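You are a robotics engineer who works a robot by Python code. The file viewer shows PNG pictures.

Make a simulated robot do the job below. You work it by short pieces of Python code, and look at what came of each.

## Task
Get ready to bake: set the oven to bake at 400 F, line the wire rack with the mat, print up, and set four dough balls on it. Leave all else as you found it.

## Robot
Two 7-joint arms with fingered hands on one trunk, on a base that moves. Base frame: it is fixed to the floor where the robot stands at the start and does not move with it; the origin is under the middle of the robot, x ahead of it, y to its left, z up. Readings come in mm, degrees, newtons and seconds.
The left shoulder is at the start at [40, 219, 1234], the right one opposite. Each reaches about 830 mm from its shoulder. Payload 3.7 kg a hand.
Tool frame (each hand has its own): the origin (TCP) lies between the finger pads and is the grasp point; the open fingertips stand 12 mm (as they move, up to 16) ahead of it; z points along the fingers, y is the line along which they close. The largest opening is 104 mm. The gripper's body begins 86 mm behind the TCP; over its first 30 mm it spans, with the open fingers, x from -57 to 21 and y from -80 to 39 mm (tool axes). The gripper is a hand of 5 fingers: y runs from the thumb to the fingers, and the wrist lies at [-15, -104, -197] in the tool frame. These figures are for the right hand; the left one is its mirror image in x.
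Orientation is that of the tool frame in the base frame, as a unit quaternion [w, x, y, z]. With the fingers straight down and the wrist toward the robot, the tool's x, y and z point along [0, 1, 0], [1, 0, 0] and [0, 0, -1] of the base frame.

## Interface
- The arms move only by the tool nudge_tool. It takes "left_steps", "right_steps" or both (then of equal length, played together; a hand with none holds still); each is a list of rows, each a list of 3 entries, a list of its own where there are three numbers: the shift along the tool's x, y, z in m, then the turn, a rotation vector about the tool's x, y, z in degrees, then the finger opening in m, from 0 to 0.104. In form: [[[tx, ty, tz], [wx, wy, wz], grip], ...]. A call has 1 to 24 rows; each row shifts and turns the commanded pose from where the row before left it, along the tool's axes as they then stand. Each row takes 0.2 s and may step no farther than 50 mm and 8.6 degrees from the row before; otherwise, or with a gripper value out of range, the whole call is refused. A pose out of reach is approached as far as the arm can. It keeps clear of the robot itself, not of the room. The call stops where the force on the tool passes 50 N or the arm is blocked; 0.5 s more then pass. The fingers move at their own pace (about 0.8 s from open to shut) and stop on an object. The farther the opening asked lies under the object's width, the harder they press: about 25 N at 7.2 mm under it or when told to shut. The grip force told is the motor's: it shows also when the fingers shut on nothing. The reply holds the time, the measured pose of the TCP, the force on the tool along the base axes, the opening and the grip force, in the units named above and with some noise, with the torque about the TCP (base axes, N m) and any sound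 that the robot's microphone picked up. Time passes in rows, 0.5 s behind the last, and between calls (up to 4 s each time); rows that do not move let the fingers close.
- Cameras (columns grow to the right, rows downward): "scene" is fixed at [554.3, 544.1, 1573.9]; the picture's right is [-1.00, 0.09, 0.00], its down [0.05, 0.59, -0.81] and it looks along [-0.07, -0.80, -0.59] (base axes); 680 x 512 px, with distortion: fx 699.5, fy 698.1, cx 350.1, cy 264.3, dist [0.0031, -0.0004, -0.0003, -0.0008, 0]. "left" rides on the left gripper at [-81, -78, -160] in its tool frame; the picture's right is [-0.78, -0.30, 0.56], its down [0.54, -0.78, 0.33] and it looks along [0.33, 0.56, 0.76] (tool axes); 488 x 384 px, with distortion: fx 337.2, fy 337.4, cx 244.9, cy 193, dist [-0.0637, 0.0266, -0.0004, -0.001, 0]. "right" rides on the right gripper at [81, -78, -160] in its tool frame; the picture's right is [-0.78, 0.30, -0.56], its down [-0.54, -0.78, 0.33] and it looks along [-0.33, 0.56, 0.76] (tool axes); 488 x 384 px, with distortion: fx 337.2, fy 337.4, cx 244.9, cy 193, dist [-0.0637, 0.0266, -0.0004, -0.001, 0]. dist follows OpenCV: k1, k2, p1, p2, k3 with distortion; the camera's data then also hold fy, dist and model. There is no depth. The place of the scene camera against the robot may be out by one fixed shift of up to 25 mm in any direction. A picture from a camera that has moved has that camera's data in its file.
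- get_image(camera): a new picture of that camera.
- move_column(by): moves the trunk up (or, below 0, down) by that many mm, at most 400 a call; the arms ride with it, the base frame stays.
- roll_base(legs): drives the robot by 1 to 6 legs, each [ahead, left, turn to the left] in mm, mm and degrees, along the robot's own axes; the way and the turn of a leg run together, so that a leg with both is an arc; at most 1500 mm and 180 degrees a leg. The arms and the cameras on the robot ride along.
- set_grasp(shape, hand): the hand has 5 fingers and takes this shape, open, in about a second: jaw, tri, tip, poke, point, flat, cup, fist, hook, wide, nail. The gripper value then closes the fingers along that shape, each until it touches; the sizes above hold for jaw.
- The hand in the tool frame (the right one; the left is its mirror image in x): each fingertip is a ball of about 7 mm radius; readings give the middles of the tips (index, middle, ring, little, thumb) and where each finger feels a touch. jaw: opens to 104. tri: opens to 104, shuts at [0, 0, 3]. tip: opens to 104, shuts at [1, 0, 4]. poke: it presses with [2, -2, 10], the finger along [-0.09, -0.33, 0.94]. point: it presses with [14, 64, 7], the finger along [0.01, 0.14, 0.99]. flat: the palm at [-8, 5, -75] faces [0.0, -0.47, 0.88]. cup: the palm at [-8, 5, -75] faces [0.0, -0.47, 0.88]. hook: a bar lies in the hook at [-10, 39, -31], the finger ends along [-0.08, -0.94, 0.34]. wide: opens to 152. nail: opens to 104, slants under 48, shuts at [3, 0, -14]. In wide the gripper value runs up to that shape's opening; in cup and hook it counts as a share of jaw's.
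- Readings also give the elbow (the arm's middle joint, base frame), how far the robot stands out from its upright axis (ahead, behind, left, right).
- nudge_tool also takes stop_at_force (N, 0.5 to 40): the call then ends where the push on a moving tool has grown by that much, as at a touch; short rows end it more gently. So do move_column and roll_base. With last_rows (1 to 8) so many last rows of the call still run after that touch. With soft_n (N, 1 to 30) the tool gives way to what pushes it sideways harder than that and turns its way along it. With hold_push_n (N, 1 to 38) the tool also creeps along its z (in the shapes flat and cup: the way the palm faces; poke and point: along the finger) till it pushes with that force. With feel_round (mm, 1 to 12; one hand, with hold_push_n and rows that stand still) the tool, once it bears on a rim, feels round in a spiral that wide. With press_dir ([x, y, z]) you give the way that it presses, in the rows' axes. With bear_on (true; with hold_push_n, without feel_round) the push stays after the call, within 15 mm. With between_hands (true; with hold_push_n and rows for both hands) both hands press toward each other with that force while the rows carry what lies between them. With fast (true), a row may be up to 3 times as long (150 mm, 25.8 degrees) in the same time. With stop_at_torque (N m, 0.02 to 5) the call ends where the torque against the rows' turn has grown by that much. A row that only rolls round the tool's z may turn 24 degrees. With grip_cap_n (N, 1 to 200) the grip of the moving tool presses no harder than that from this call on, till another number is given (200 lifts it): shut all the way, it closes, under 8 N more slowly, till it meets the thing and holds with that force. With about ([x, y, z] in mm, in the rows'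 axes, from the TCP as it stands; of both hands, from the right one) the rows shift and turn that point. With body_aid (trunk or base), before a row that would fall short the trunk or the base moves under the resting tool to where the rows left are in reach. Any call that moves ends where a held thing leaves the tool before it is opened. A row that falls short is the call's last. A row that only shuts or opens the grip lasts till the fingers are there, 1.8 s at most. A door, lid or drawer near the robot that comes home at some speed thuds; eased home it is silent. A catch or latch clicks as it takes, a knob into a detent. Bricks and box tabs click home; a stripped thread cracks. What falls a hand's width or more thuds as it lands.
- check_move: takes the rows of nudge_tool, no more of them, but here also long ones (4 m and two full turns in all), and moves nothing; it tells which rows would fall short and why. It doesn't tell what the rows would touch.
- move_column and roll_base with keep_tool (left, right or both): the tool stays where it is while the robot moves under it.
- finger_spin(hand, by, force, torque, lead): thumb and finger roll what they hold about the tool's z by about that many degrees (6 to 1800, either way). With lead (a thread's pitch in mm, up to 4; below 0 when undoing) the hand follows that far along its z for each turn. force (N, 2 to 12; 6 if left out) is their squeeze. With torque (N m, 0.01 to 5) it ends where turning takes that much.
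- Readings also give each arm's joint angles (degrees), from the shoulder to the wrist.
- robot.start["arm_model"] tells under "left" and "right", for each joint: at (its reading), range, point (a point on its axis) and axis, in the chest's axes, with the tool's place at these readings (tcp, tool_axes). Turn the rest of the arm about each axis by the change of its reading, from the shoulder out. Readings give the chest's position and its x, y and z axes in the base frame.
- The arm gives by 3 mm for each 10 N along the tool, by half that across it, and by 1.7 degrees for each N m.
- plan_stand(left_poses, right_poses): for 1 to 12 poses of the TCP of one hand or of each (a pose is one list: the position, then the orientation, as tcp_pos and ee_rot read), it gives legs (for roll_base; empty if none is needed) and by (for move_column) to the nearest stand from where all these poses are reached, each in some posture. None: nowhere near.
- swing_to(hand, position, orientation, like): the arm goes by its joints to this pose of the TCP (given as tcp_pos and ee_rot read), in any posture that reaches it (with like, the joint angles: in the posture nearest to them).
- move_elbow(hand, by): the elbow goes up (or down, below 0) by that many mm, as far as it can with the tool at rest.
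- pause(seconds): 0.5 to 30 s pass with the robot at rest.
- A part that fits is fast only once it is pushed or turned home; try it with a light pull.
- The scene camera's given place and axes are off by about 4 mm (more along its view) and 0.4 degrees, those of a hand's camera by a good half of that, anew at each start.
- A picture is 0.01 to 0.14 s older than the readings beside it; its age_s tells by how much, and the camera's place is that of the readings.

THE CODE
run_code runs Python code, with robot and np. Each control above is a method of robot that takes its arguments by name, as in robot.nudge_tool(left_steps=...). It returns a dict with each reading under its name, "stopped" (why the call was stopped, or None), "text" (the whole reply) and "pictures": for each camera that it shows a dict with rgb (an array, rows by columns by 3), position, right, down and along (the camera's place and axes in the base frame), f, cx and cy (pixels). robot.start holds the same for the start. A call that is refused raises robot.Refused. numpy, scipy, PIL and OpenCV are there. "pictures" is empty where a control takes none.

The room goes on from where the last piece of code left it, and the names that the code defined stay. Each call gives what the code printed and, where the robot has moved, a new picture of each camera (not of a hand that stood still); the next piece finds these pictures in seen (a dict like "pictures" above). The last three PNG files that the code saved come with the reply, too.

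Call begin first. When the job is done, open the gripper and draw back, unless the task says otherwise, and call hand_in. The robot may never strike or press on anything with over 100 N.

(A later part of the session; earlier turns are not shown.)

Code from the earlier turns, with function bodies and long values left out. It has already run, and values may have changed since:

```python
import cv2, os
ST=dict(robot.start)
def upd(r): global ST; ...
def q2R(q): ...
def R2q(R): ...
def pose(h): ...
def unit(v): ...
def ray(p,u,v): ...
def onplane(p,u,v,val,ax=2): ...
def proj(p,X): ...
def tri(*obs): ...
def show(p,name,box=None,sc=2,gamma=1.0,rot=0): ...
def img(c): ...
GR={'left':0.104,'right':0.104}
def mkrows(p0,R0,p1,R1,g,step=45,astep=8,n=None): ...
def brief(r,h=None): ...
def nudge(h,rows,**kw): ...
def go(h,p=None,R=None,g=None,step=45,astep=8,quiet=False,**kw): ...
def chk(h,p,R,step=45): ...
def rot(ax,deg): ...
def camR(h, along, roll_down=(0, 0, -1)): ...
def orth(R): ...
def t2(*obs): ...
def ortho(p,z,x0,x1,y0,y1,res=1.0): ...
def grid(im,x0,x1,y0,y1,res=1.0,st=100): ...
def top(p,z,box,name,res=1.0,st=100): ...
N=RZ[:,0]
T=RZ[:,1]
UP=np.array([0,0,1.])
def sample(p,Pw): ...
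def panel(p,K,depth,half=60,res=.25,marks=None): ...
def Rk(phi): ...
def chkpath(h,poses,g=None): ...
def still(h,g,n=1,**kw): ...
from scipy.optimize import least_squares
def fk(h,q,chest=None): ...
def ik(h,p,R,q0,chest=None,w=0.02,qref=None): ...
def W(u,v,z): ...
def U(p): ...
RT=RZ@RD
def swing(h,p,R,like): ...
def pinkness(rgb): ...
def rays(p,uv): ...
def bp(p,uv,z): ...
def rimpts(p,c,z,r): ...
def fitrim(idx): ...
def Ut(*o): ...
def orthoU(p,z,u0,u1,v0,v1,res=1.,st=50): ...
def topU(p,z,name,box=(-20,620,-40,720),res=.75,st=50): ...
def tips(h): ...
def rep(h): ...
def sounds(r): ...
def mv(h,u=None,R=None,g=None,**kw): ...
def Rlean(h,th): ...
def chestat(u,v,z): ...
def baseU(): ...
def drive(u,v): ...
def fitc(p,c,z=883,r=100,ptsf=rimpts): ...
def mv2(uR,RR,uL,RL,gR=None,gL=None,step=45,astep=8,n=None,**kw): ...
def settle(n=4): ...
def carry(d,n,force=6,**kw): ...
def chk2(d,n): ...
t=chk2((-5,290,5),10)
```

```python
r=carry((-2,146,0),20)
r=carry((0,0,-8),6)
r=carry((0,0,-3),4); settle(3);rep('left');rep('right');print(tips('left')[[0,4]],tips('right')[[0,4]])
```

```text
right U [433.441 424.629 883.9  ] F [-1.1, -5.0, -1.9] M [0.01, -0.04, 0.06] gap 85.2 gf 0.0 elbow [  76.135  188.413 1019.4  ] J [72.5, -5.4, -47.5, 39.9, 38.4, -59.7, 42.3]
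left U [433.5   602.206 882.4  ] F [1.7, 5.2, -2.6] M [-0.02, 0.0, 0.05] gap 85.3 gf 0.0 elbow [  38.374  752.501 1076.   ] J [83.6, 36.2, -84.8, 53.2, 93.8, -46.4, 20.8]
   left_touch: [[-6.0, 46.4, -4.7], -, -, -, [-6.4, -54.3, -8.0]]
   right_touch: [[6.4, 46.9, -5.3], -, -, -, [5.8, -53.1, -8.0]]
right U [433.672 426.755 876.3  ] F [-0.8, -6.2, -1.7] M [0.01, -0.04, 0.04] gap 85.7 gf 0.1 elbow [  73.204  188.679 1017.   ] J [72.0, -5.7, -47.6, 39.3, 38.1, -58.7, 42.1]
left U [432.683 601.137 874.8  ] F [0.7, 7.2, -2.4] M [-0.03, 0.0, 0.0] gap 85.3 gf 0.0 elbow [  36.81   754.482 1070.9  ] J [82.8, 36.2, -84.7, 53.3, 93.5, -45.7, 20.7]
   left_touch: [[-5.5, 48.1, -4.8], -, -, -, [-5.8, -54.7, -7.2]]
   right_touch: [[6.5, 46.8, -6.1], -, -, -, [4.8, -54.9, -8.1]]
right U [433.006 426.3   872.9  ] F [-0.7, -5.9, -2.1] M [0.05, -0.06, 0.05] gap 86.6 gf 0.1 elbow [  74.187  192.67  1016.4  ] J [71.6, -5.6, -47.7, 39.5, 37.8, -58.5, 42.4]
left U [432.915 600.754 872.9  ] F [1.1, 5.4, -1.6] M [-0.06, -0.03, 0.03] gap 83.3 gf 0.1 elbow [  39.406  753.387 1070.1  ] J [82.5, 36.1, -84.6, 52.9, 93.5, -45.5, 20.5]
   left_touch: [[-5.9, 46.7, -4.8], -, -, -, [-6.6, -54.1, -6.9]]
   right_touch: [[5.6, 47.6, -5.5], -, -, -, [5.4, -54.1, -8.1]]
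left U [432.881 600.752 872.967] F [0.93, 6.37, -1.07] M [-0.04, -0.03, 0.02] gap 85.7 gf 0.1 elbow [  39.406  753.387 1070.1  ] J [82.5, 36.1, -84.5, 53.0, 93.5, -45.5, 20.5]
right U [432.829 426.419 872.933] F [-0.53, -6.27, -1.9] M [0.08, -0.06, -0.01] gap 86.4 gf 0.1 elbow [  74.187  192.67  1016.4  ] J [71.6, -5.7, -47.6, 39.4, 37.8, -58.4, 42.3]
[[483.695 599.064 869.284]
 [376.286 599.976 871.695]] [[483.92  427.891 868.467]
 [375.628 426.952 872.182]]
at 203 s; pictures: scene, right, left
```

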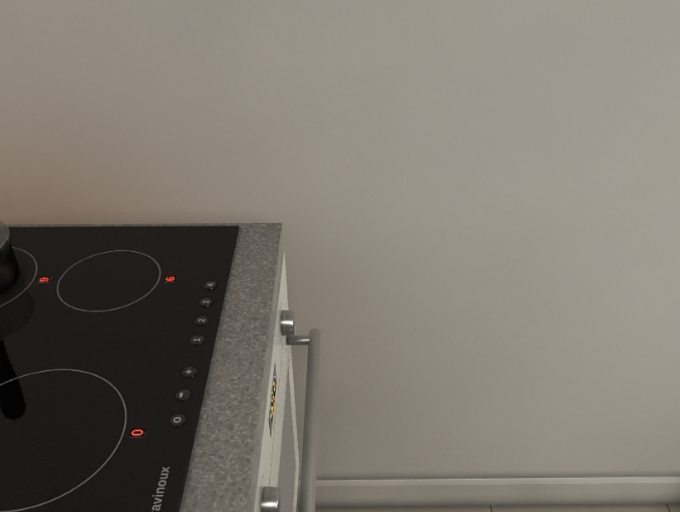

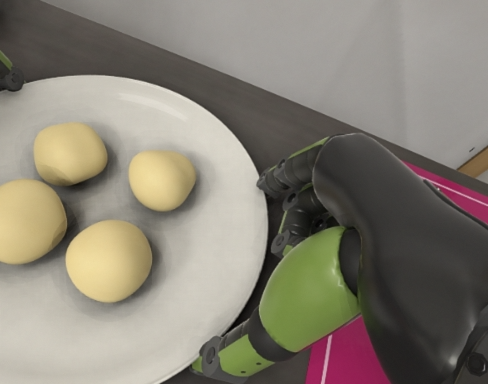

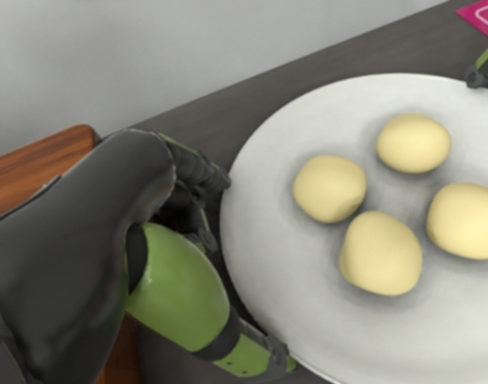

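```python
r=carry((0,0,-1.5),3,force=4)
settle(2)
uR=U(pose('right')[0]);uL=U(pose('left')[0])
r=mv2(uR+[0,-9,0],None,uL+[0,9,0],None,n=8)
r=mv2(uR+[0,-18,35],None,uL+[0,16,35],None,n=6)
r=mv2((400,330,1000),RT,(360,570,1030),RT)
```

```text
right U [433.588 426.547 871.9  ] F [-0.1, -3.4, 0.2] M [0.03, -0.09, 0.01] gap 85.6 gf 0.1 elbow [  77.725  189.845 1013.3  ] J [71.4, -5.6, -47.6, 39.5, 37.8, -58.2, 42.3]
left U [433.097 603.478 872.4  ] F [0.2, 4.7, -0.1] M [-0.04, -0.09, 0.0] gap 86.0 gf 0.0 elbow [  39.367  751.377 1069.7  ] J [82.3, 36.2, -84.3, 52.8, 93.7, -45.4, 20.0]
   left_touch: [[-5.6, 46.4, -6.6], -, -, -, [-5.7, -55.0, -7.2]]
   right_touch: [[6.6, 45.1, -7.0], -, -, -, [6.9, -54.4, -7.7]]
right U [433.114 417.48  872.1  ] F [-1.1, -0.2, -0.3] M [0.02, 0.0, -0.01] gap 97.2 gf 0.0 elbow [  81.686  160.568 1030.4  ] J [75.1, -0.6, -62.7, 42.0, 50.5, -54.8, 47.3]
left U [433.478 606.217 871.5  ] F [0.6, 0.2, 0.8] M [0.01, 0.04, -0.02] gap 101.7 gf 0.0 elbow [  39.152  751.561 1068.5  ] J [81.9, 36.2, -83.8, 52.1, 94.3, -45.6, 18.7]
right U [432.966 409.342 908.4  ] F [-0.5, -0.1, -0.8] M [0.0, -0.01, -0.02] gap 97.2 gf 0.0 elbow [  83.483  153.189 1045.5  ] J [77.7, 1.0, -61.1, 44.7, 51.5, -58.8, 47.1]
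left U [431.439 619.095 907.9  ] F [0.0, 0.1, 0.0] M [0.0, 0.02, 0.0] gap 101.7 gf 0.0 elbow [  32.885  758.38  1085.4  ] J [85.0, 37.6, -82.2, 52.3, 94.6, -49.9, 18.1]
right U [399.259 328.278 998.8  ] F [0.6, -0.3, 0.9] M [-0.02, 0.02, 0.0] gap 97.2 gf 0.1 elbow [  90.141  120.317 1107.3  ] J [88.6, 7.4, -65.3, 57.9, 48.4, -83.5, 44.4]
left U [ 359.858  571.1   1027.8  ] F [-0.2, -0.5, 0.4] M [-0.02, 0.0, 0.0] gap 101.7 gf 0.0 elbow [  24.879  764.357 1170.   ] J [104.4, 38.2, -89.7, 79.4, 74.5, -73.4, 43.8]
at 214 s; pictures: scene, right, left
```

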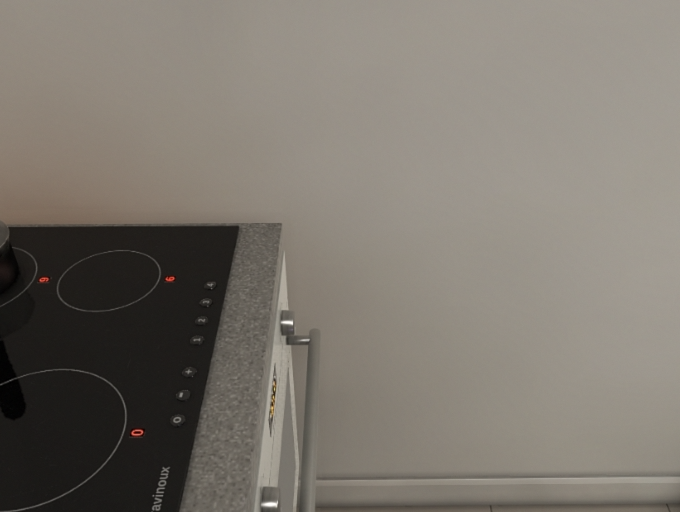

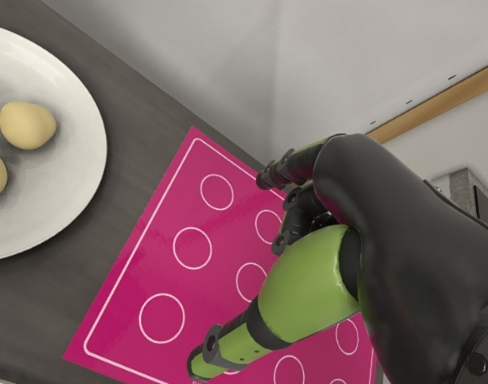

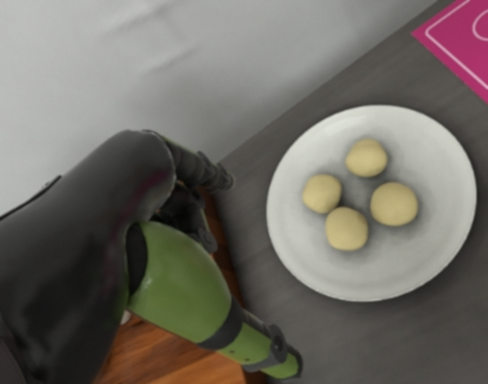

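```python
E3=seen['left']
r=drive(-270,230)
r=mv2((330,60,1090),rot('z',25)@RT,(330,430,1090),rot('z',-25)@RT)
F1=img('right');F2=img('left')
topU(F1,861,'a');topU(F2,861,'b')
```

```text
base [-267.09   227.312    0.   ] [124.0, 598.0, -4.6]
right U [ 328.667   59.751 1091.1  ] F [0.5, 1.1, 0.3] M [0.0, -0.03, -0.02] gap 97.2 gf 0.0 elbow [  50.574 -139.794 1115.   ] J [89.9, 31.7, -51.7, 77.7, 69.6, -91.2, 13.8]
left U [ 329.195  430.989 1089.6  ] F [0.0, 0.0, -0.3] M [0.01, 0.0, 0.02] gap 101.7 gf 0.0 elbow [   9.482  639.019 1176.8  ] J [106.4, 41.0, -81.1, 77.0, 89.6, -75.4, 13.0]
at 220 s; pictures: scene, right, left, a.png, b.png
```

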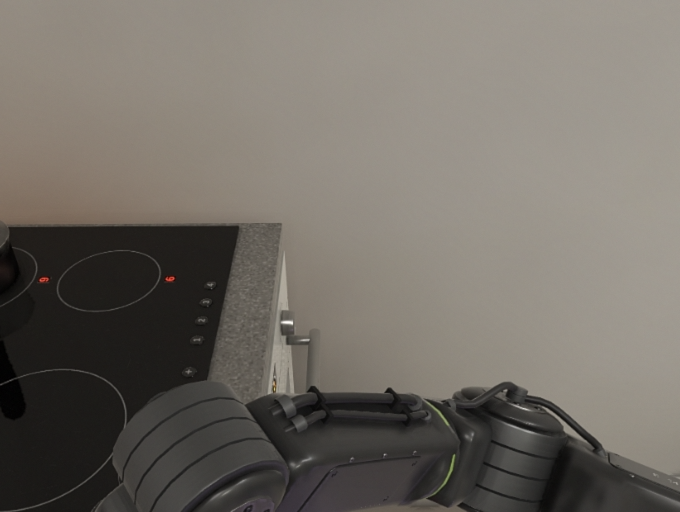

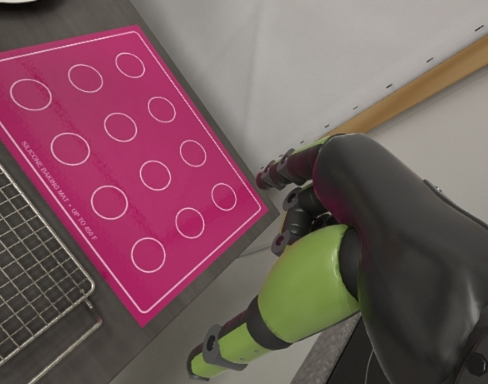

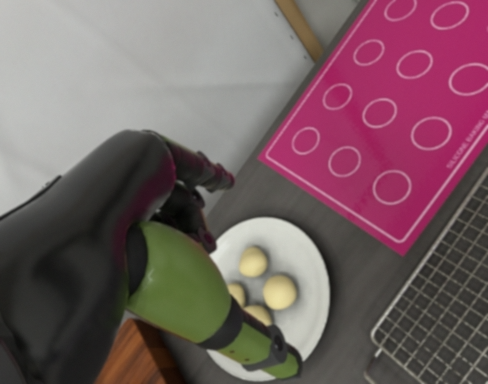

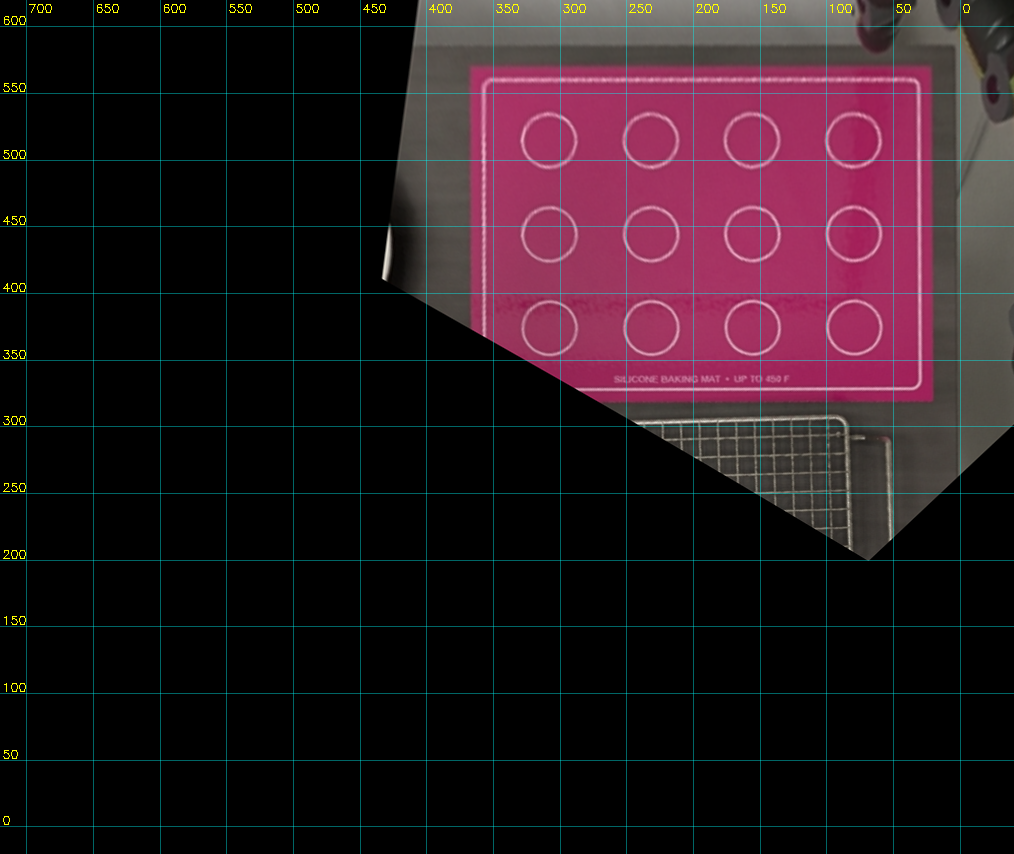

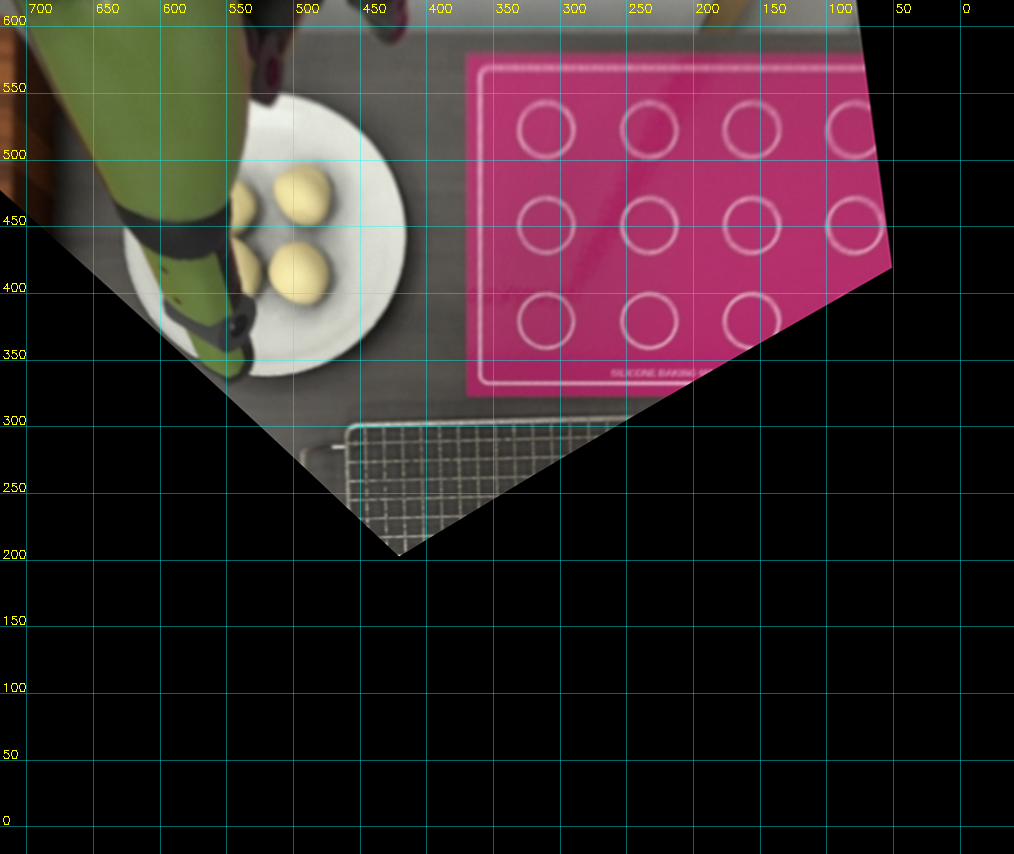

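```python
def simpath(h,pts,q0,chest):
    q=np.array(q0,float);out=[]
    for u,R in pts:
        q,e=ik(h,W(*u),R,q,chest);out.append((u,round(e,1),q.round(0),U(fk(h,q,chest)[2][3]).round(0)))
    return out
for cu,cz in[(-330,1180),(-330,1234)]:
    print(cu,cz)
    for h,v0,v1 in(('right',50,122),('left',340,412)):
        pts=[((362,v0,872),RT),((400,v0,1000),RT),((330,v1,1130),RT),((250,v1,1100),RT),((150,v1,1020),RT),((70,v1,895),RT)]
        for o in simpath(h,pts,ST[h+'_joint angles'],chestat(cu,230,cz)): print(h,*o)
```

```text
-330 1180
right (362, 50, 872) 0.0 [ 67.  21. -63.  54.  43. -59.  32.] [ -11.  -84. 1071.]
right (400, 50, 1000) 0.0 [ 82.  14. -59.  39.  49. -67.  21.] [  18.  -47. 1149.]
right (330, 122, 1130) 0.0 [ 91.  15. -58.  61.  50. -89.  36.] [  18.  -53. 1196.]
right (250, 122, 1100) 0.0 [ 83.  25. -58.  89.  51. -97.  50.] [   1. -107. 1157.]
right (150, 122, 1020) 0.0 [  71.   34.  -60.  117.   47. -102.   66.] [ -32. -151. 1101.]
right (70, 122, 895) 0.0 [ 53.  40. -71. 131.  28. -97.  77.] [ -83. -177. 1035.]
left (362, 340, 872) 0.0 [ 80.  14. -94.  50.  59. -51.  49.] [  15.  510. 1125.]
left (400, 340, 1000) 0.0 [ 91.   7. -86.  33.  69. -60.  31.] [  25.  468. 1185.]
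left (330, 412, 1130) 0.0 [102.  28. -84.  64.  73. -76.  37.] [ -10.  582. 1245.]
left (250, 412, 1100) 0.0 [101.  40. -84.  92.  70. -80.  52.] [ -43.  642. 1230.]
left (150, 412, 1020) 0.0 [ 94.  52. -87. 120.  61. -80.  70.] [ -83.  690. 1195.]
left (70, 412, 895) 0.0 [ 77.  57. -97. 134.  35. -77.  85.] [-109.  707. 1136.]
-330 1234
right (362, 50, 872) 0.0 [ 63.  18. -64.  47.  42. -52.  32.] [ -14.  -70. 1106.]
right (400, 50, 1000) 0.0 [ 77.  14. -60.  38.  48. -61.  22.] [  14.  -46. 1176.]
right (330, 122, 1130) 0.0 [ 84.  17. -60.  66.  48. -85.  39.] [  15.  -65. 1216.]
right (250, 122, 1100) 0.0 [ 77.  27. -60.  92.  47. -93.  52.] [  -7. -115. 1180.]
right (150, 122, 1020) 0.0 [ 64.  36. -63. 118.  40. -96.  67.] [ -47. -157. 1127.]
right (70, 122, 895) 0.0 [ 47.  40. -75. 127.  20. -90.  78.] [-102. -177. 1066.]
left (362, 340, 872) 0.0 [ 75.  11. -95.  43.  58. -45.  48.] [  12.  492. 1151.]
left (400, 340, 1000) 0.0 [ 86.   6. -88.  32.  67. -55.  33.] [  24.  466. 1212.]
left (330, 412, 1130) 0.0 [ 98.  30. -86.  68.  70. -71.  41.] [ -11.  593. 1274.]
left (250, 412, 1100) 0.0 [ 96.  42. -87.  95.  65. -75.  56.] [ -44.  648. 1261.]
left (150, 412, 1020) 0.0 [ 87.  52. -91. 120.  52. -76.  73.] [ -83.  691. 1225.]
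left (70, 412, 895) 0.0 [  70.   56. -100.  130.   26.  -73.   88.] [-110.  702. 1162.]
at 220 s; pictures: none, as the robot has not moved
```

```python
r=drive(-325,230)
r=upd(robot.move_column(by=80))
for h in('left','right'):
    r=upd(robot.set_grasp(shape='tri',hand=h)); GR[h]=0.104
r=mv2((362,52,950),RT,(362,338,950),RT,gR=0.046,gL=0.046)
settle(2)
r=mv('right',(362,52,882),RT);settle(2)
r=mv('right',(362,52,865),RT,step=1.5,stop_at_force=2);print(tips('right'))
```

```text
base [-321.961  232.227    0.   ] [69.7, 607.3, -4.5]
right U [363.359  52.51  951.6  ] F [-0.5, -0.5, 0.3] M [0.0, 0.0, 0.02] gap 46.4 gf 0.1 elbow [   0.078 -100.718 1100.8  ] J [72.2, 24.1, -60.5, 63.0, 45.0, -69.2, 33.8]
left U [364.261 339.306 951.   ] F [-0.1, 0.3, -0.9] M [-0.04, -0.05, 0.0] gap 46.5 gf 0.0 elbow [  23.964  533.841 1177.5  ] J [88.8, 18.2, -94.3, 59.1, 64.0, -58.6, 49.8]
right U [363.272  51.099 880.6  ] F [-0.6, -0.2, 0.2] M [-0.02, 0.01, 0.01] gap 46.4 gf 0.1 elbow [  -5.811  -92.364 1072.   ] J [66.8, 23.0, -63.1, 59.3, 42.3, -61.8, 35.2]
right U [362.131  52.813 873.3  ] F [0.0, 0.8, 1.9] M [-0.02, -0.03, 0.0] gap 46.3 gf 0.0 elbow [  -9.407  -95.061 1066.   ] J [65.9, 22.8, -62.9, 58.8, 42.1, -60.6, 35.2]
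STOPPED stopped in row 9 (right hand): the force on the tool changed by as much as was asked; the commanded pose now lies on the row's line, as far along as the tool got
  > stopped in row 9 (right hand): the force on the tool changed by as much as was asked; the commanded pose now lies on the row's line, as far along as the tool got
[[392.123  61.813 869.436]
 [392.116  43.613 869.087]
 [356.183  27.867 927.85 ]
 [354.898  17.15  934.325]
 [330.724  52.63  870.892]]
at 235 s; pictures: scene, right, left
```

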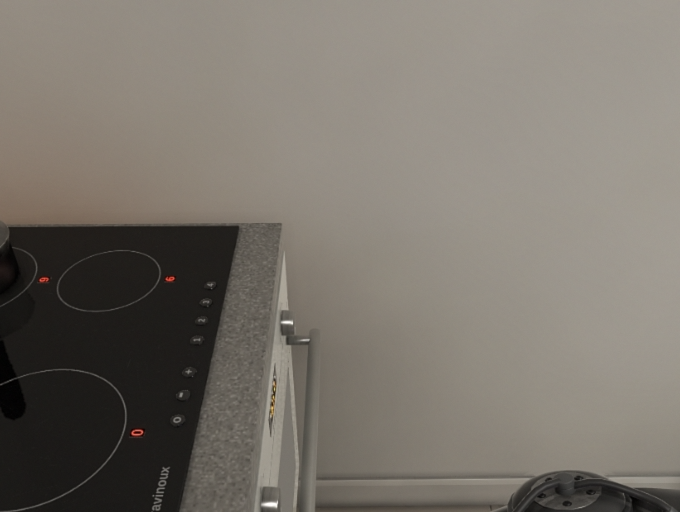

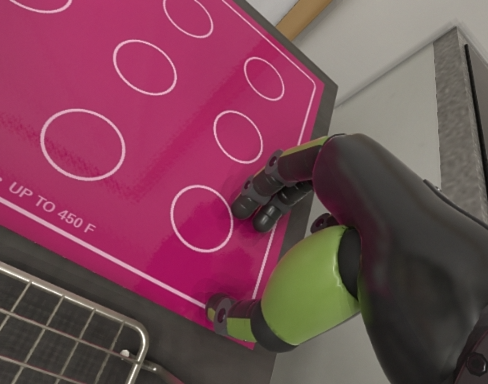

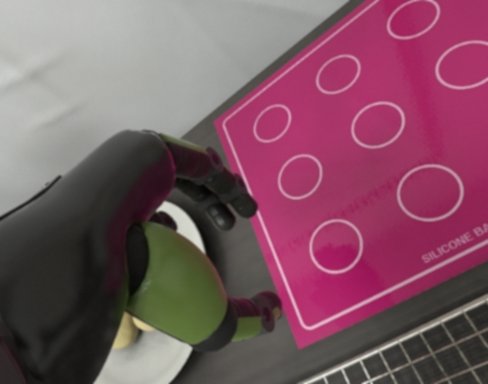

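```python
RP=RT@rot('x',-1.5)
r=mv('right',(362,52,874),RP)
r=mv('left',(362,338,882),RP);settle(2)
r=mv('left',(362,338,865),RP,step=1.5,stop_at_force=2);print(tips('left'))
def both(rowsR,rowsL,**kw):
    r=upd(robot.nudge_tool(right_steps=rowsR,left_steps=rowsL,**kw));GR['right']=rowsR[-1][2];GR['left']=rowsL[-1][2];rep('right');rep('left');sounds(r);return r
Z=lambda g:[[0,0,0],[0,0,0],g]
r=both([Z(.046)]*6,[Z(.046)]*6,hold_push_n=5);print(tips('right')[[0,1,4]],tips('left')[[0,1,4]])
rows=[Z(g) for g in np.linspace(.042,0,8)]+[Z(0.)]*2
r=both(rows,rows,hold_push_n=5,grip_cap_n=25);print(tips('right')[[0,1,4]],tips('left')[[0,1,4]])
```

```text
right U [361.206  51.835 873.2  ] F [0.0, -0.4, 0.8] M [0.0, 0.07, -0.02] gap 46.3 gf 0.1 elbow [ -11.723  -94.946 1068.3  ] J [65.1, 23.8, -63.0, 61.0, 40.3, -59.8, 36.9]
left U [361.763 336.698 882.9  ] F [0.7, 0.2, 0.6] M [0.01, -0.03, 0.02] gap 46.4 gf 0.0 elbow [  19.422  525.45  1137.9  ] J [81.7, 17.5, -95.8, 58.1, 56.3, -52.2, 54.9]
left U [361.626 338.392 873.2  ] F [-0.5, 0.0, 2.2] M [0.02, 0.11, -0.01] gap 45.0 gf 0.1 elbow [  19.062  527.428 1129.9  ] J [80.7, 17.2, -95.8, 57.2, 55.8, -51.3, 54.7]
STOPPED stopped in row 9 (left hand): the force on the tool changed by as much as was asked; the commanded pose now lies on the row's line, as far along as the tool got
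  > stopped in row 9 (left hand): the force on the tool changed by as much as was asked; the commanded pose now lies on the row's line, as far along as the tool got
[[392.115 330.585 869.481]
 [392.596 346.884 870.607]
 [353.207 362.945 927.446]
 [352.727 374.438 935.547]
 [331.    338.406 869.607]]
right U [363.459  52.518 872.6  ] F [-0.6, 0.0, 5.2] M [0.02, 0.11, -0.03] gap 47.8 gf 0.1 elbow [ -11.105  -96.401 1066.3  ] J [65.2, 23.5, -62.9, 60.1, 40.6, -59.5, 36.5]
left U [361.419 338.476 872.7  ] F [-0.4, -0.2, 7.1] M [0.03, 0.18, 0.03] gap 46.7 gf 0.1 elbow [  18.665  524.888 1132.7  ] J [80.5, 17.0, -95.6, 56.7, 56.0, -51.2, 54.3]
   left_touch: [-, -, -, -, [-4.3, -34.6, 11.3]]
[[393.578  61.431 869.628]
 [393.605  43.229 870.184]
 [332.232  53.424 869.565]] [[391.908 330.657 869.007]
 [391.291 346.259 869.963]
 [330.793 338.48  869.103]]
right U [362.762  49.954 872.   ] F [-0.7, 0.1, 1.2] M [-0.04, -0.01, 0.02] gap 17.5 gf 21.6 elbow [ -10.306  -98.845 1065.6  ] J [65.1, 23.6, -62.9, 60.3, 40.4, -59.5, 36.5]
left U [362.236 339.545 871.8  ] F [-1.1, 0.2, 4.8] M [-0.04, -0.05, 0.01] gap 19.3 gf 0.1 elbow [  18.851  526.307 1129.8  ] J [80.5, 17.4, -95.6, 57.3, 55.3, -51.1, 54.9]
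STOPPED stopped in row 4 (left hand): the held thing left the tool; the commanded pose is now the measured one
  > stopped in row 4 (left hand): the held thing left the tool; the commanded pose is now the measured one
[[373.304  58.154 870.702]
 [369.843  40.95  872.668]
 [364.644  51.442 876.456]] [[380.626 330.632 868.385]
 [380.333 348.832 868.344]
 [346.686 338.046 869.605]]
at 244 s; pictures: scene, right, left
```

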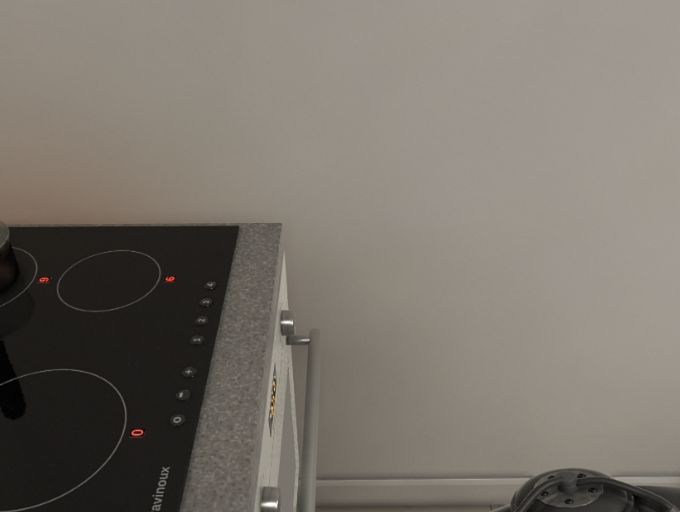

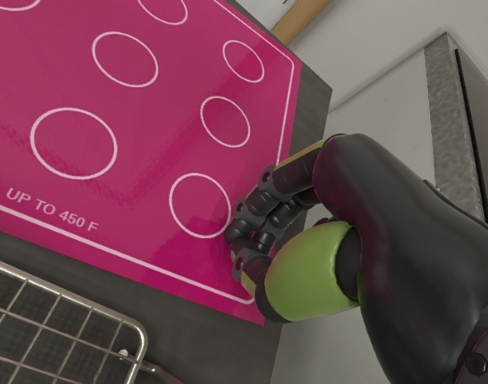

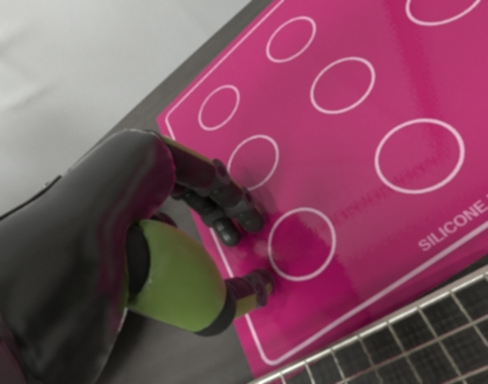

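```python
r=mv2((362,52,900),RT,(362,338,900),RT,gR=0.0,gL=0.019,n=5)
G0=img('right');show(G0,'c',sc=2,gamma=.8)
r=mv2((330,90,1090),rot('z',25)@RT,(330,400,1090),rot('z',-25)@RT,gR=0.05,gL=0.05)
F1=img('right');F2=img('left')
topU(F1,861,'a');topU(F2,861,'b')
```

```text
right U [363.311  53.108 875.1  ] F [0.3, 0.3, 0.6] M [0.0, 0.0, -0.01] gap 0.1 gf 3.2 elbow [ -12.817 -100.05  1068.   ] J [65.2, 23.9, -62.6, 61.3, 40.3, -60.3, 36.8]
left U [361.227 338.36  873.8  ] F [0.4, 0.3, 1.3] M [0.02, 0.0, -0.01] gap 12.9 gf 19.4 elbow [  18.851  526.307 1129.8  ] J [80.5, 17.3, -95.2, 57.5, 55.5, -51.8, 54.7]
STOPPED stopped in row 3 (left hand): the held thing left the tool; the commanded pose is now the measured one
  > stopped in row 3 (left hand): the held thing left the tool; the commanded pose is now the measured one
right U [ 326.608   89.081 1091.3  ] F [-0.4, -0.9, -0.6] M [0.01, 0.02, -0.01] gap 49.6 gf 0.1 elbow [   7.445 -106.245 1167.5  ] J [83.9, 24.9, -55.1, 67.1, 63.7, -80.4, 9.7]
left U [ 328.487  401.136 1089.4  ] F [-0.4, -0.1, -0.4] M [0.01, 0.0, 0.0] gap 49.3 gf 0.0 elbow [  -9.668  601.462 1220.   ] J [97.3, 32.4, -81.9, 66.6, 84.5, -66.8, 10.1]
at 248 s; pictures: scene, right, left, c.png, a.png, b.png
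```

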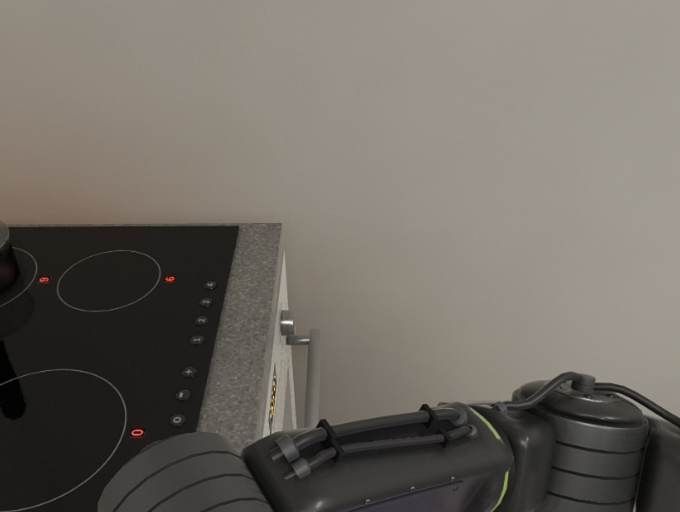

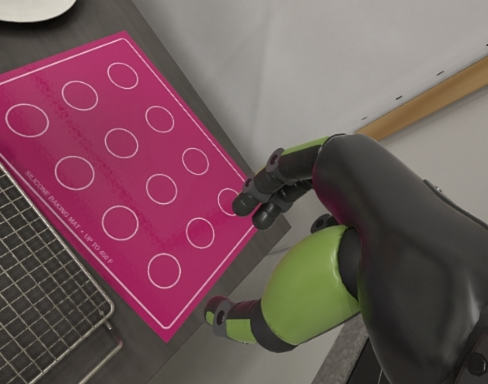

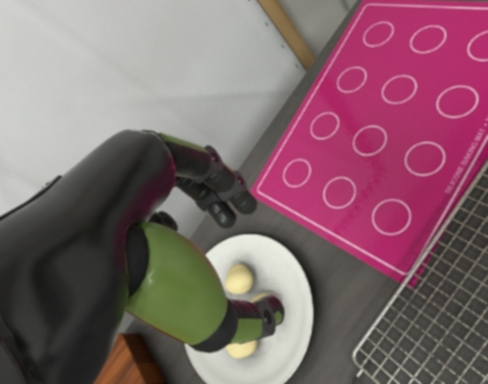

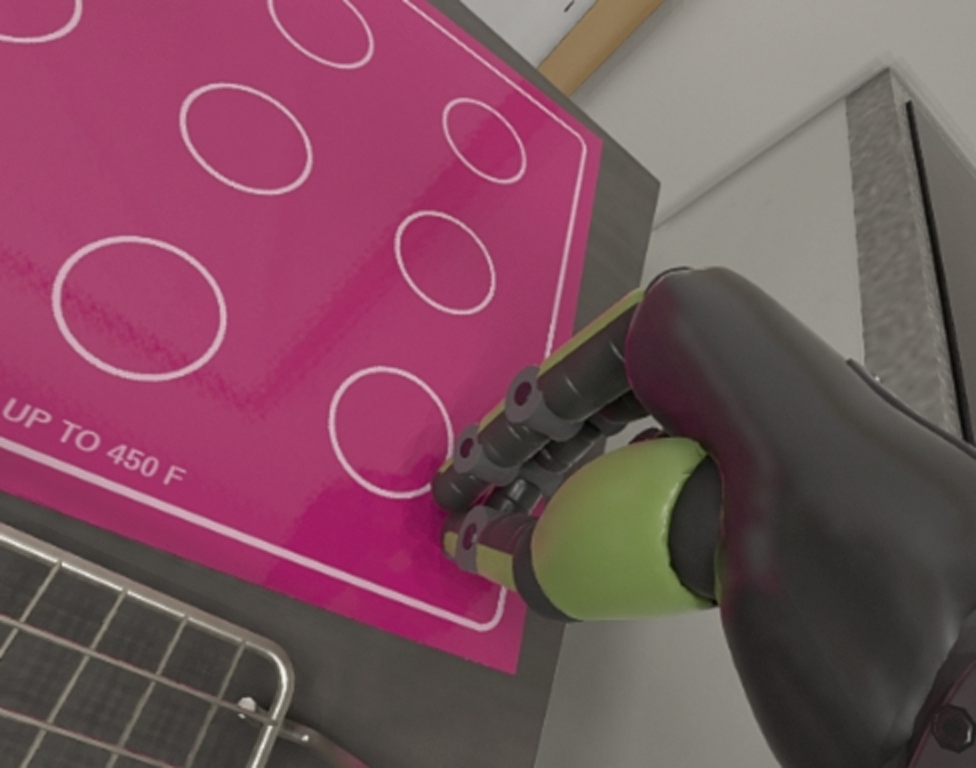

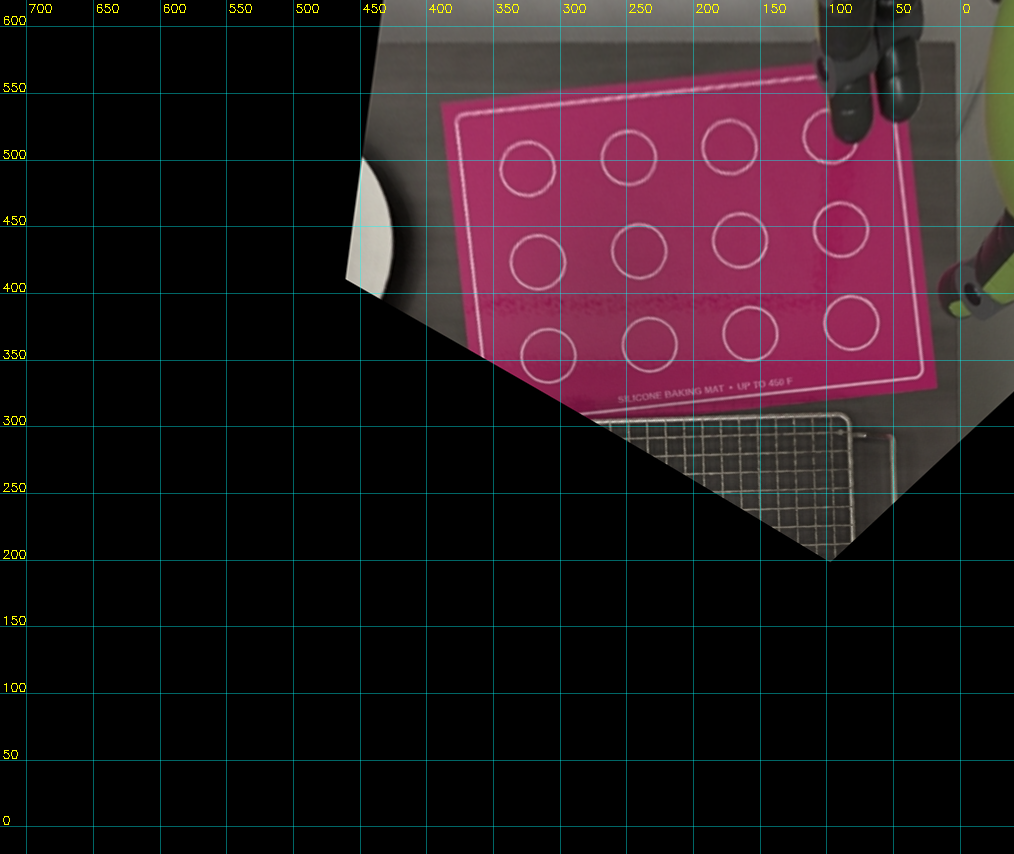

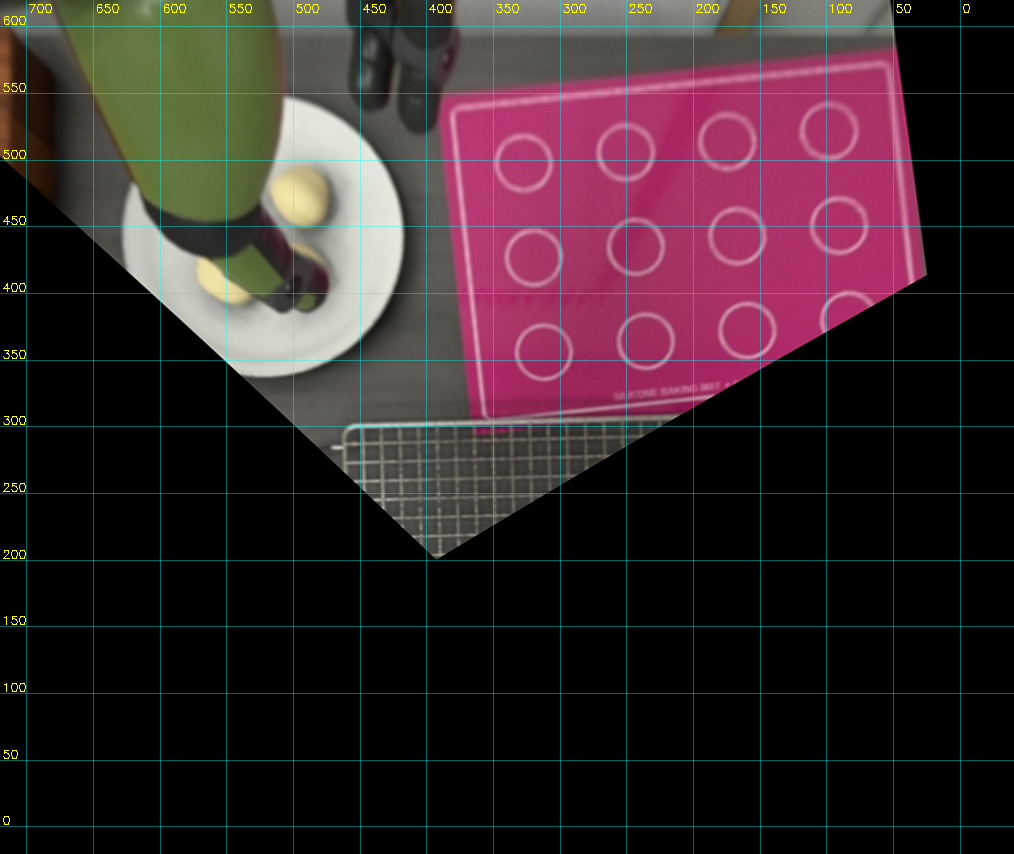

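```python
def ringfind(p,z,box=(-20,620,-120,720),thr=.45):
    im=orthoU(p,z,*box,1.,0).astype(np.float32);g=im[...,1]
    yy,xx=np.mgrid[-27:28,-27:28];tm=np.exp(-(np.hypot(xx,yy)-20.3)**2/(2*1.5**2)).astype(np.float32)
    m=cv2.matchTemplate(g,tm,cv2.TM_CCOEFF_NORMED);m[~np.isfinite(m)]=0
    pk=cv2.blur(pinkness(im).astype(np.float32),(25,25))[27:-27,27:-27];m[pk<.25]=0;out=[]
    while m.max()>thr:
        i,j=np.unravel_index(m.argmax(),m.shape);w=np.clip(m[max(i-2,0):i+3,max(j-2,0):j+3]-m[i,j]*.6,0,None)
        di,dj=((w*np.mgrid[-2:3,-2:3]).sum((1,2))/w.sum()) if w.shape==(5,5) else (0,0)
        out.append((box[1]-(i+di+27),box[3]-(j+dj+27)));m[max(i-30,0):i+30,max(j-30,0):j+30]=0
    return np.array(out)
MC=np.array([(a*70.8,b*76.8) for a in(-1,0,1) for b in(-1.5,-.5,.5,1.5)])
def R2(a): a=np.radians(a);return np.array([[np.cos(a),-np.sin(a)],[np.sin(a),np.cos(a)]])
def matfit(p,z,guess):
    q=ringfind(p,z);x=np.array(guess,float)
    for it in range(3):
        m=MC@R2(x[2]).T+x[:2];idx=np.linalg.norm(q[:,None]-m[None],axis=2).argmin(1)
        s=least_squares(lambda x:((MC[idx]@R2(x[2]).T+x[:2])-q).ravel(),x,loss='soft_l1');x=s.x
    return x,len(q),round(float(np.abs(s.fun).mean()),1)
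print(matfit(F1,861,(435,204,6)),matfit(F2,861,(435,204,6)))
M=(matfit(F1,861,(435,204,6))[0]+matfit(F2,861,(435,204,6))[0])/2
r=mv('left',(300,480,1090),RT)
h0=M[:2]+R2(M[2])@np.array([-50,-10.])
Rh=rot('z',M[2])@RP
r=mv('right',(*h0,900),Rh,g=0.09);settle(2)
r=mv('right',(*h0,880),Rh);settle(2)
r=mv('right',(*h0,865),Rh,step=1.5,stop_at_force=2);print(tips('right')[[0,1,4]])
```

```text
(array([435.895, 203.131,   6.202]), 12, 0.5) (array([439.21, 205.46,   6.05]), 11, 0.2)
left U [ 299.93   480.502 1091.3  ] F [-0.4, 0.7, 0.2] M [0.02, -0.02, 0.01] gap 49.3 gf 0.0 elbow [ -48.971  654.782 1230.3  ] J [101.6, 43.6, -87.7, 80.8, 73.6, -72.0, 39.7]
right U [390.948 189.665 899.1  ] F [-0.9, -0.2, -0.1] M [0.01, 0.01, 0.01] gap 90.3 gf 0.1 elbow [  21.54    25.309 1102.1  ] J [73.1, 1.1, -63.5, 36.5, 40.9, -56.4, 30.4]
right U [388.773 186.781 880.9  ] F [-0.4, 0.2, 0.1] M [-0.01, 0.0, 0.02] gap 90.3 gf 0.0 elbow [  18.076   22.221 1090.   ] J [71.3, 1.4, -63.9, 36.8, 39.5, -55.1, 31.6]
right U [387.082 187.849 873.3  ] F [-0.1, 0.2, 1.2] M [-0.03, 0.04, -0.02] gap 90.3 gf 0.1 elbow [  15.648   21.223 1089.5  ] J [70.6, 1.2, -63.9, 36.4, 39.2, -54.0, 31.3]
STOPPED stopped in row 7 (right hand): the force on the tool changed by as much as was asked; the commanded pose now lies on the row's line, as far along as the tool got
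  > stopped in row 7 (right hand): the force on the tool changed by as much as was asked; the commanded pose now lies on the row's line, as far along as the tool got
[[437.631 202.755 870.921]
 [440.246 185.64  871.074]
 [334.713 182.084 868.635]]
at 256 s; pictures: scene, right, left
```

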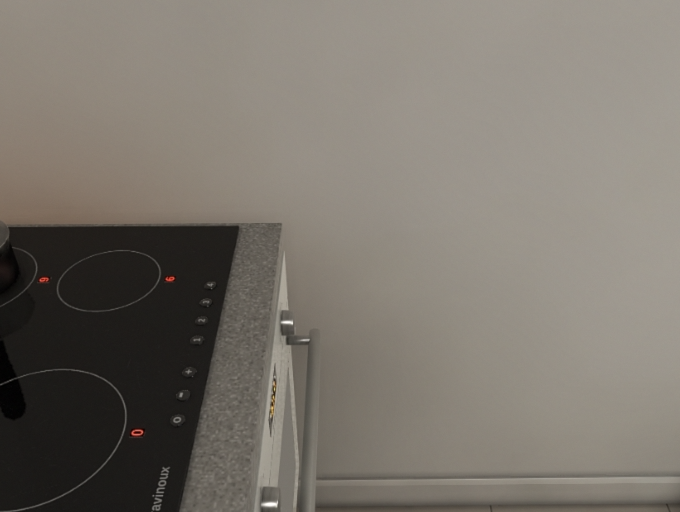

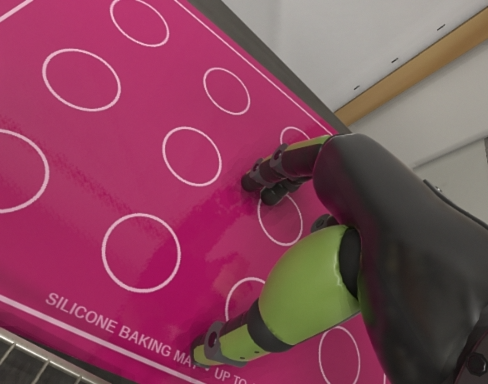

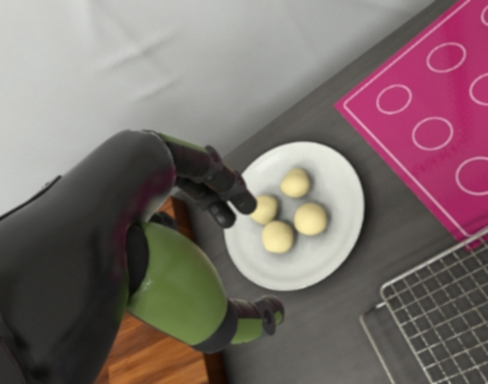

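```python
p0,R0=pose('right')
r=nudge('right',[[[0,0,0],[1.2,0,0],.09]]+[Z(.09)]*5,hold_push_n=4);rep('right');print(tips('right')[[0,1,4]])
settle(2);p0,R0=pose('right')
r=go('right',p0+N*9-T*15,rot('z',-6.1)@R0,step=2,astep=1,hold_push_n=4,quiet=True);rep('right');sounds(r)
p=img('right');print(matfit(p,861,(447,185,0)))
p0,R0=pose('right')
r=go('right',p0-T*50,R0,step=4,hold_push_n=4,quiet=True);rep('right');sounds(r)
p=img('right');print(matfit(p,861,(447,135,0)))
```

```text
right U [388.561 188.168 872.   ] F [-0.9, -0.7, 4.8] M [-0.02, -0.09, -0.03] gap 87.4 gf 0.0 elbow [  16.832   31.451 1095.1  ] J [71.4, -0.4, -63.3, 32.6, 40.5, -53.6, 29.0]
[[439.095 202.925 868.598]
 [441.463 184.876 868.83 ]
 [336.094 182.545 868.378]]
right U [398.129 173.99  872.9  ] F [-0.6, -1.6, 4.1] M [-0.05, -0.04, 0.05] gap 90.2 gf 0.1 elbow [  20.322   46.68  1098.4  ] J [73.1, -2.7, -62.9, 26.0, 39.0, -53.4, 32.5]
(array([446.143, 189.883,   4.274]), 4, 0.3)
right U [396.967 124.838 873.1  ] F [0.1, 0.6, 3.2] M [-0.02, -0.13, 0.04] gap 89.9 gf 0.0 elbow [  16.329   -2.198 1087.5  ] J [70.5, 6.0, -61.6, 36.1, 39.2, -55.2, 31.5]
(array([445.922, 142.085,   4.872]), 4, 0.7)
at 264 s; pictures: scene, right
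```

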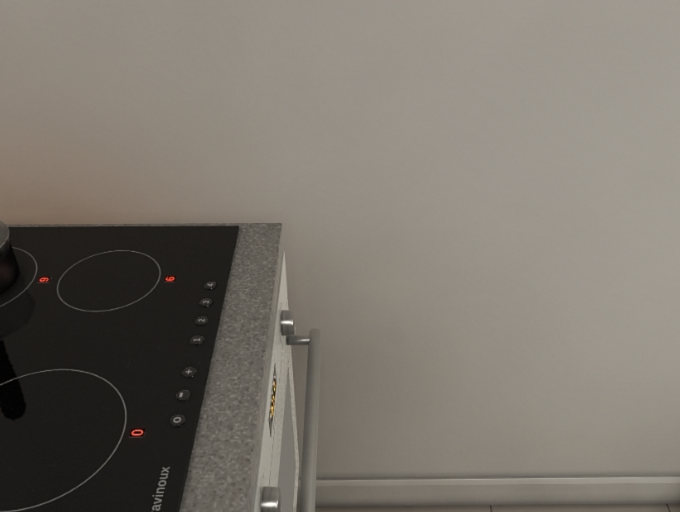

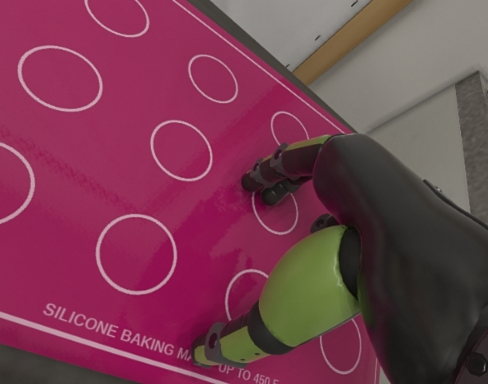

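```python
r=nudge('right',[[[0,0,0],[-.6,0,0],.09]]+[Z(.09)]*4,hold_push_n=6);rep('right')
settle(2);p0,R0=pose('right')
r=go('right',p0-T*3,rot('z',-5)@R0,step=2,astep=.7,hold_push_n=6,quiet=True);rep('right');sounds(r)
p=img('right');print(matfit(p,861,(447,135,0)))
u=U(pose('right')[0])
r=mv('right',u+[0,0,25],None,step=8)
r=mv('right',(330,-10,1030),rot('z',20)@RT)
F1=img('right');print(matfit(F1,861,(447,135,0)));show(F1,'a',sc=2,gamma=.8)
```

```text
right U [397.645 123.89  871.9  ] F [-0.3, 0.0, 4.1] M [0.0, 0.07, 0.02] gap 86.6 gf 0.1 elbow [  13.783   -6.716 1085.6  ] J [70.2, 6.4, -61.6, 36.9, 38.9, -55.2, 31.8]
right U [396.754 120.006 871.3  ] F [-0.2, -1.0, 5.3] M [-0.01, 0.11, 0.05] gap 88.0 gf 0.0 elbow [  15.434    1.442 1083.9  ] J [70.3, 5.8, -62.2, 36.7, 35.6, -56.9, 38.2]
(array([448.299, 140.105,   4.577]), 6, 0.6)
right U [396.519 119.184 893.8  ] F [1.1, 0.5, 1.1] M [-0.03, -0.01, -0.01] gap 90.1 gf 0.1 elbow [  19.028  -10.809 1090.9  ] J [71.4, 7.2, -61.4, 40.5, 35.7, -60.5, 38.7]
right U [ 329.535   -8.399 1027.3  ] F [0.8, -0.6, 0.0] M [0.01, 0.0, -0.02] gap 90.1 gf 0.0 elbow [ -23.288 -160.685 1121.3  ] J [75.2, 35.4, -51.8, 69.3, 63.3, -75.1, 5.1]
(array([447.253, 140.924,   4.415]), 11, 0.4)
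at 272 s; pictures: scene, right, a.png
```

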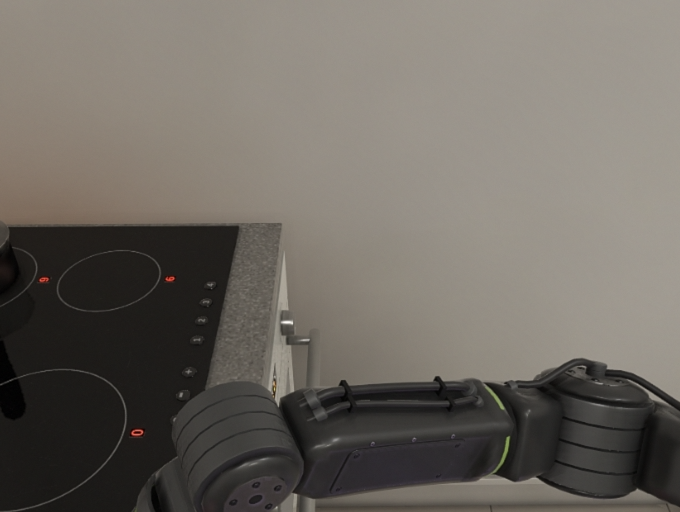

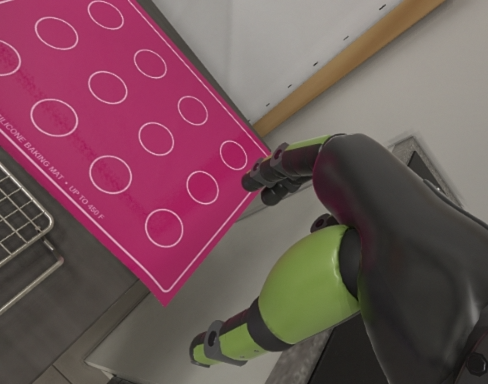

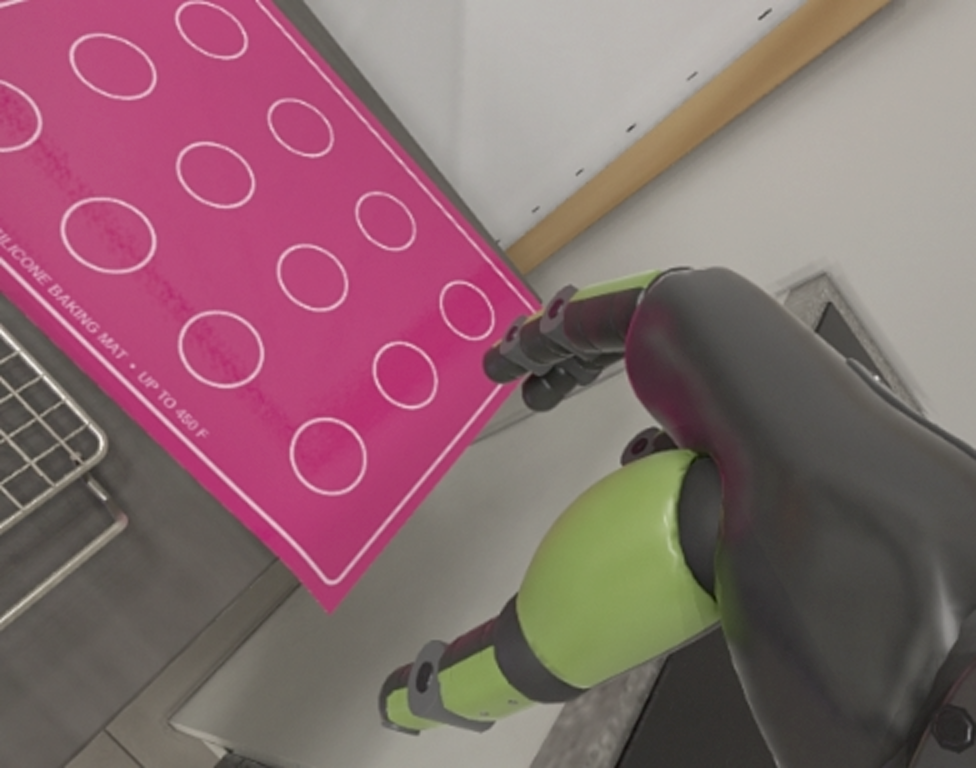

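```python
r=mv('right',(370,-90,1010),rot('z',35)@RT@rot('x',-10))
F3=img('right');show(F3,'b',sc=2,gamma=.8)
topU(F1,861,'a',box=(250,620,-120,350),res=.5)
```

```text
right U [ 369.286  -90.977 1010.3  ] F [-0.5, 0.6, -0.3] M [-0.04, -0.01, 0.01] gap 90.1 gf 0.2 elbow [ -22.203 -152.973 1127.2  ] J [74.6, 34.6, -41.9, 43.2, 80.9, -67.3, -39.6]
at 273 s; pictures: scene, right, b.png, a.png
```

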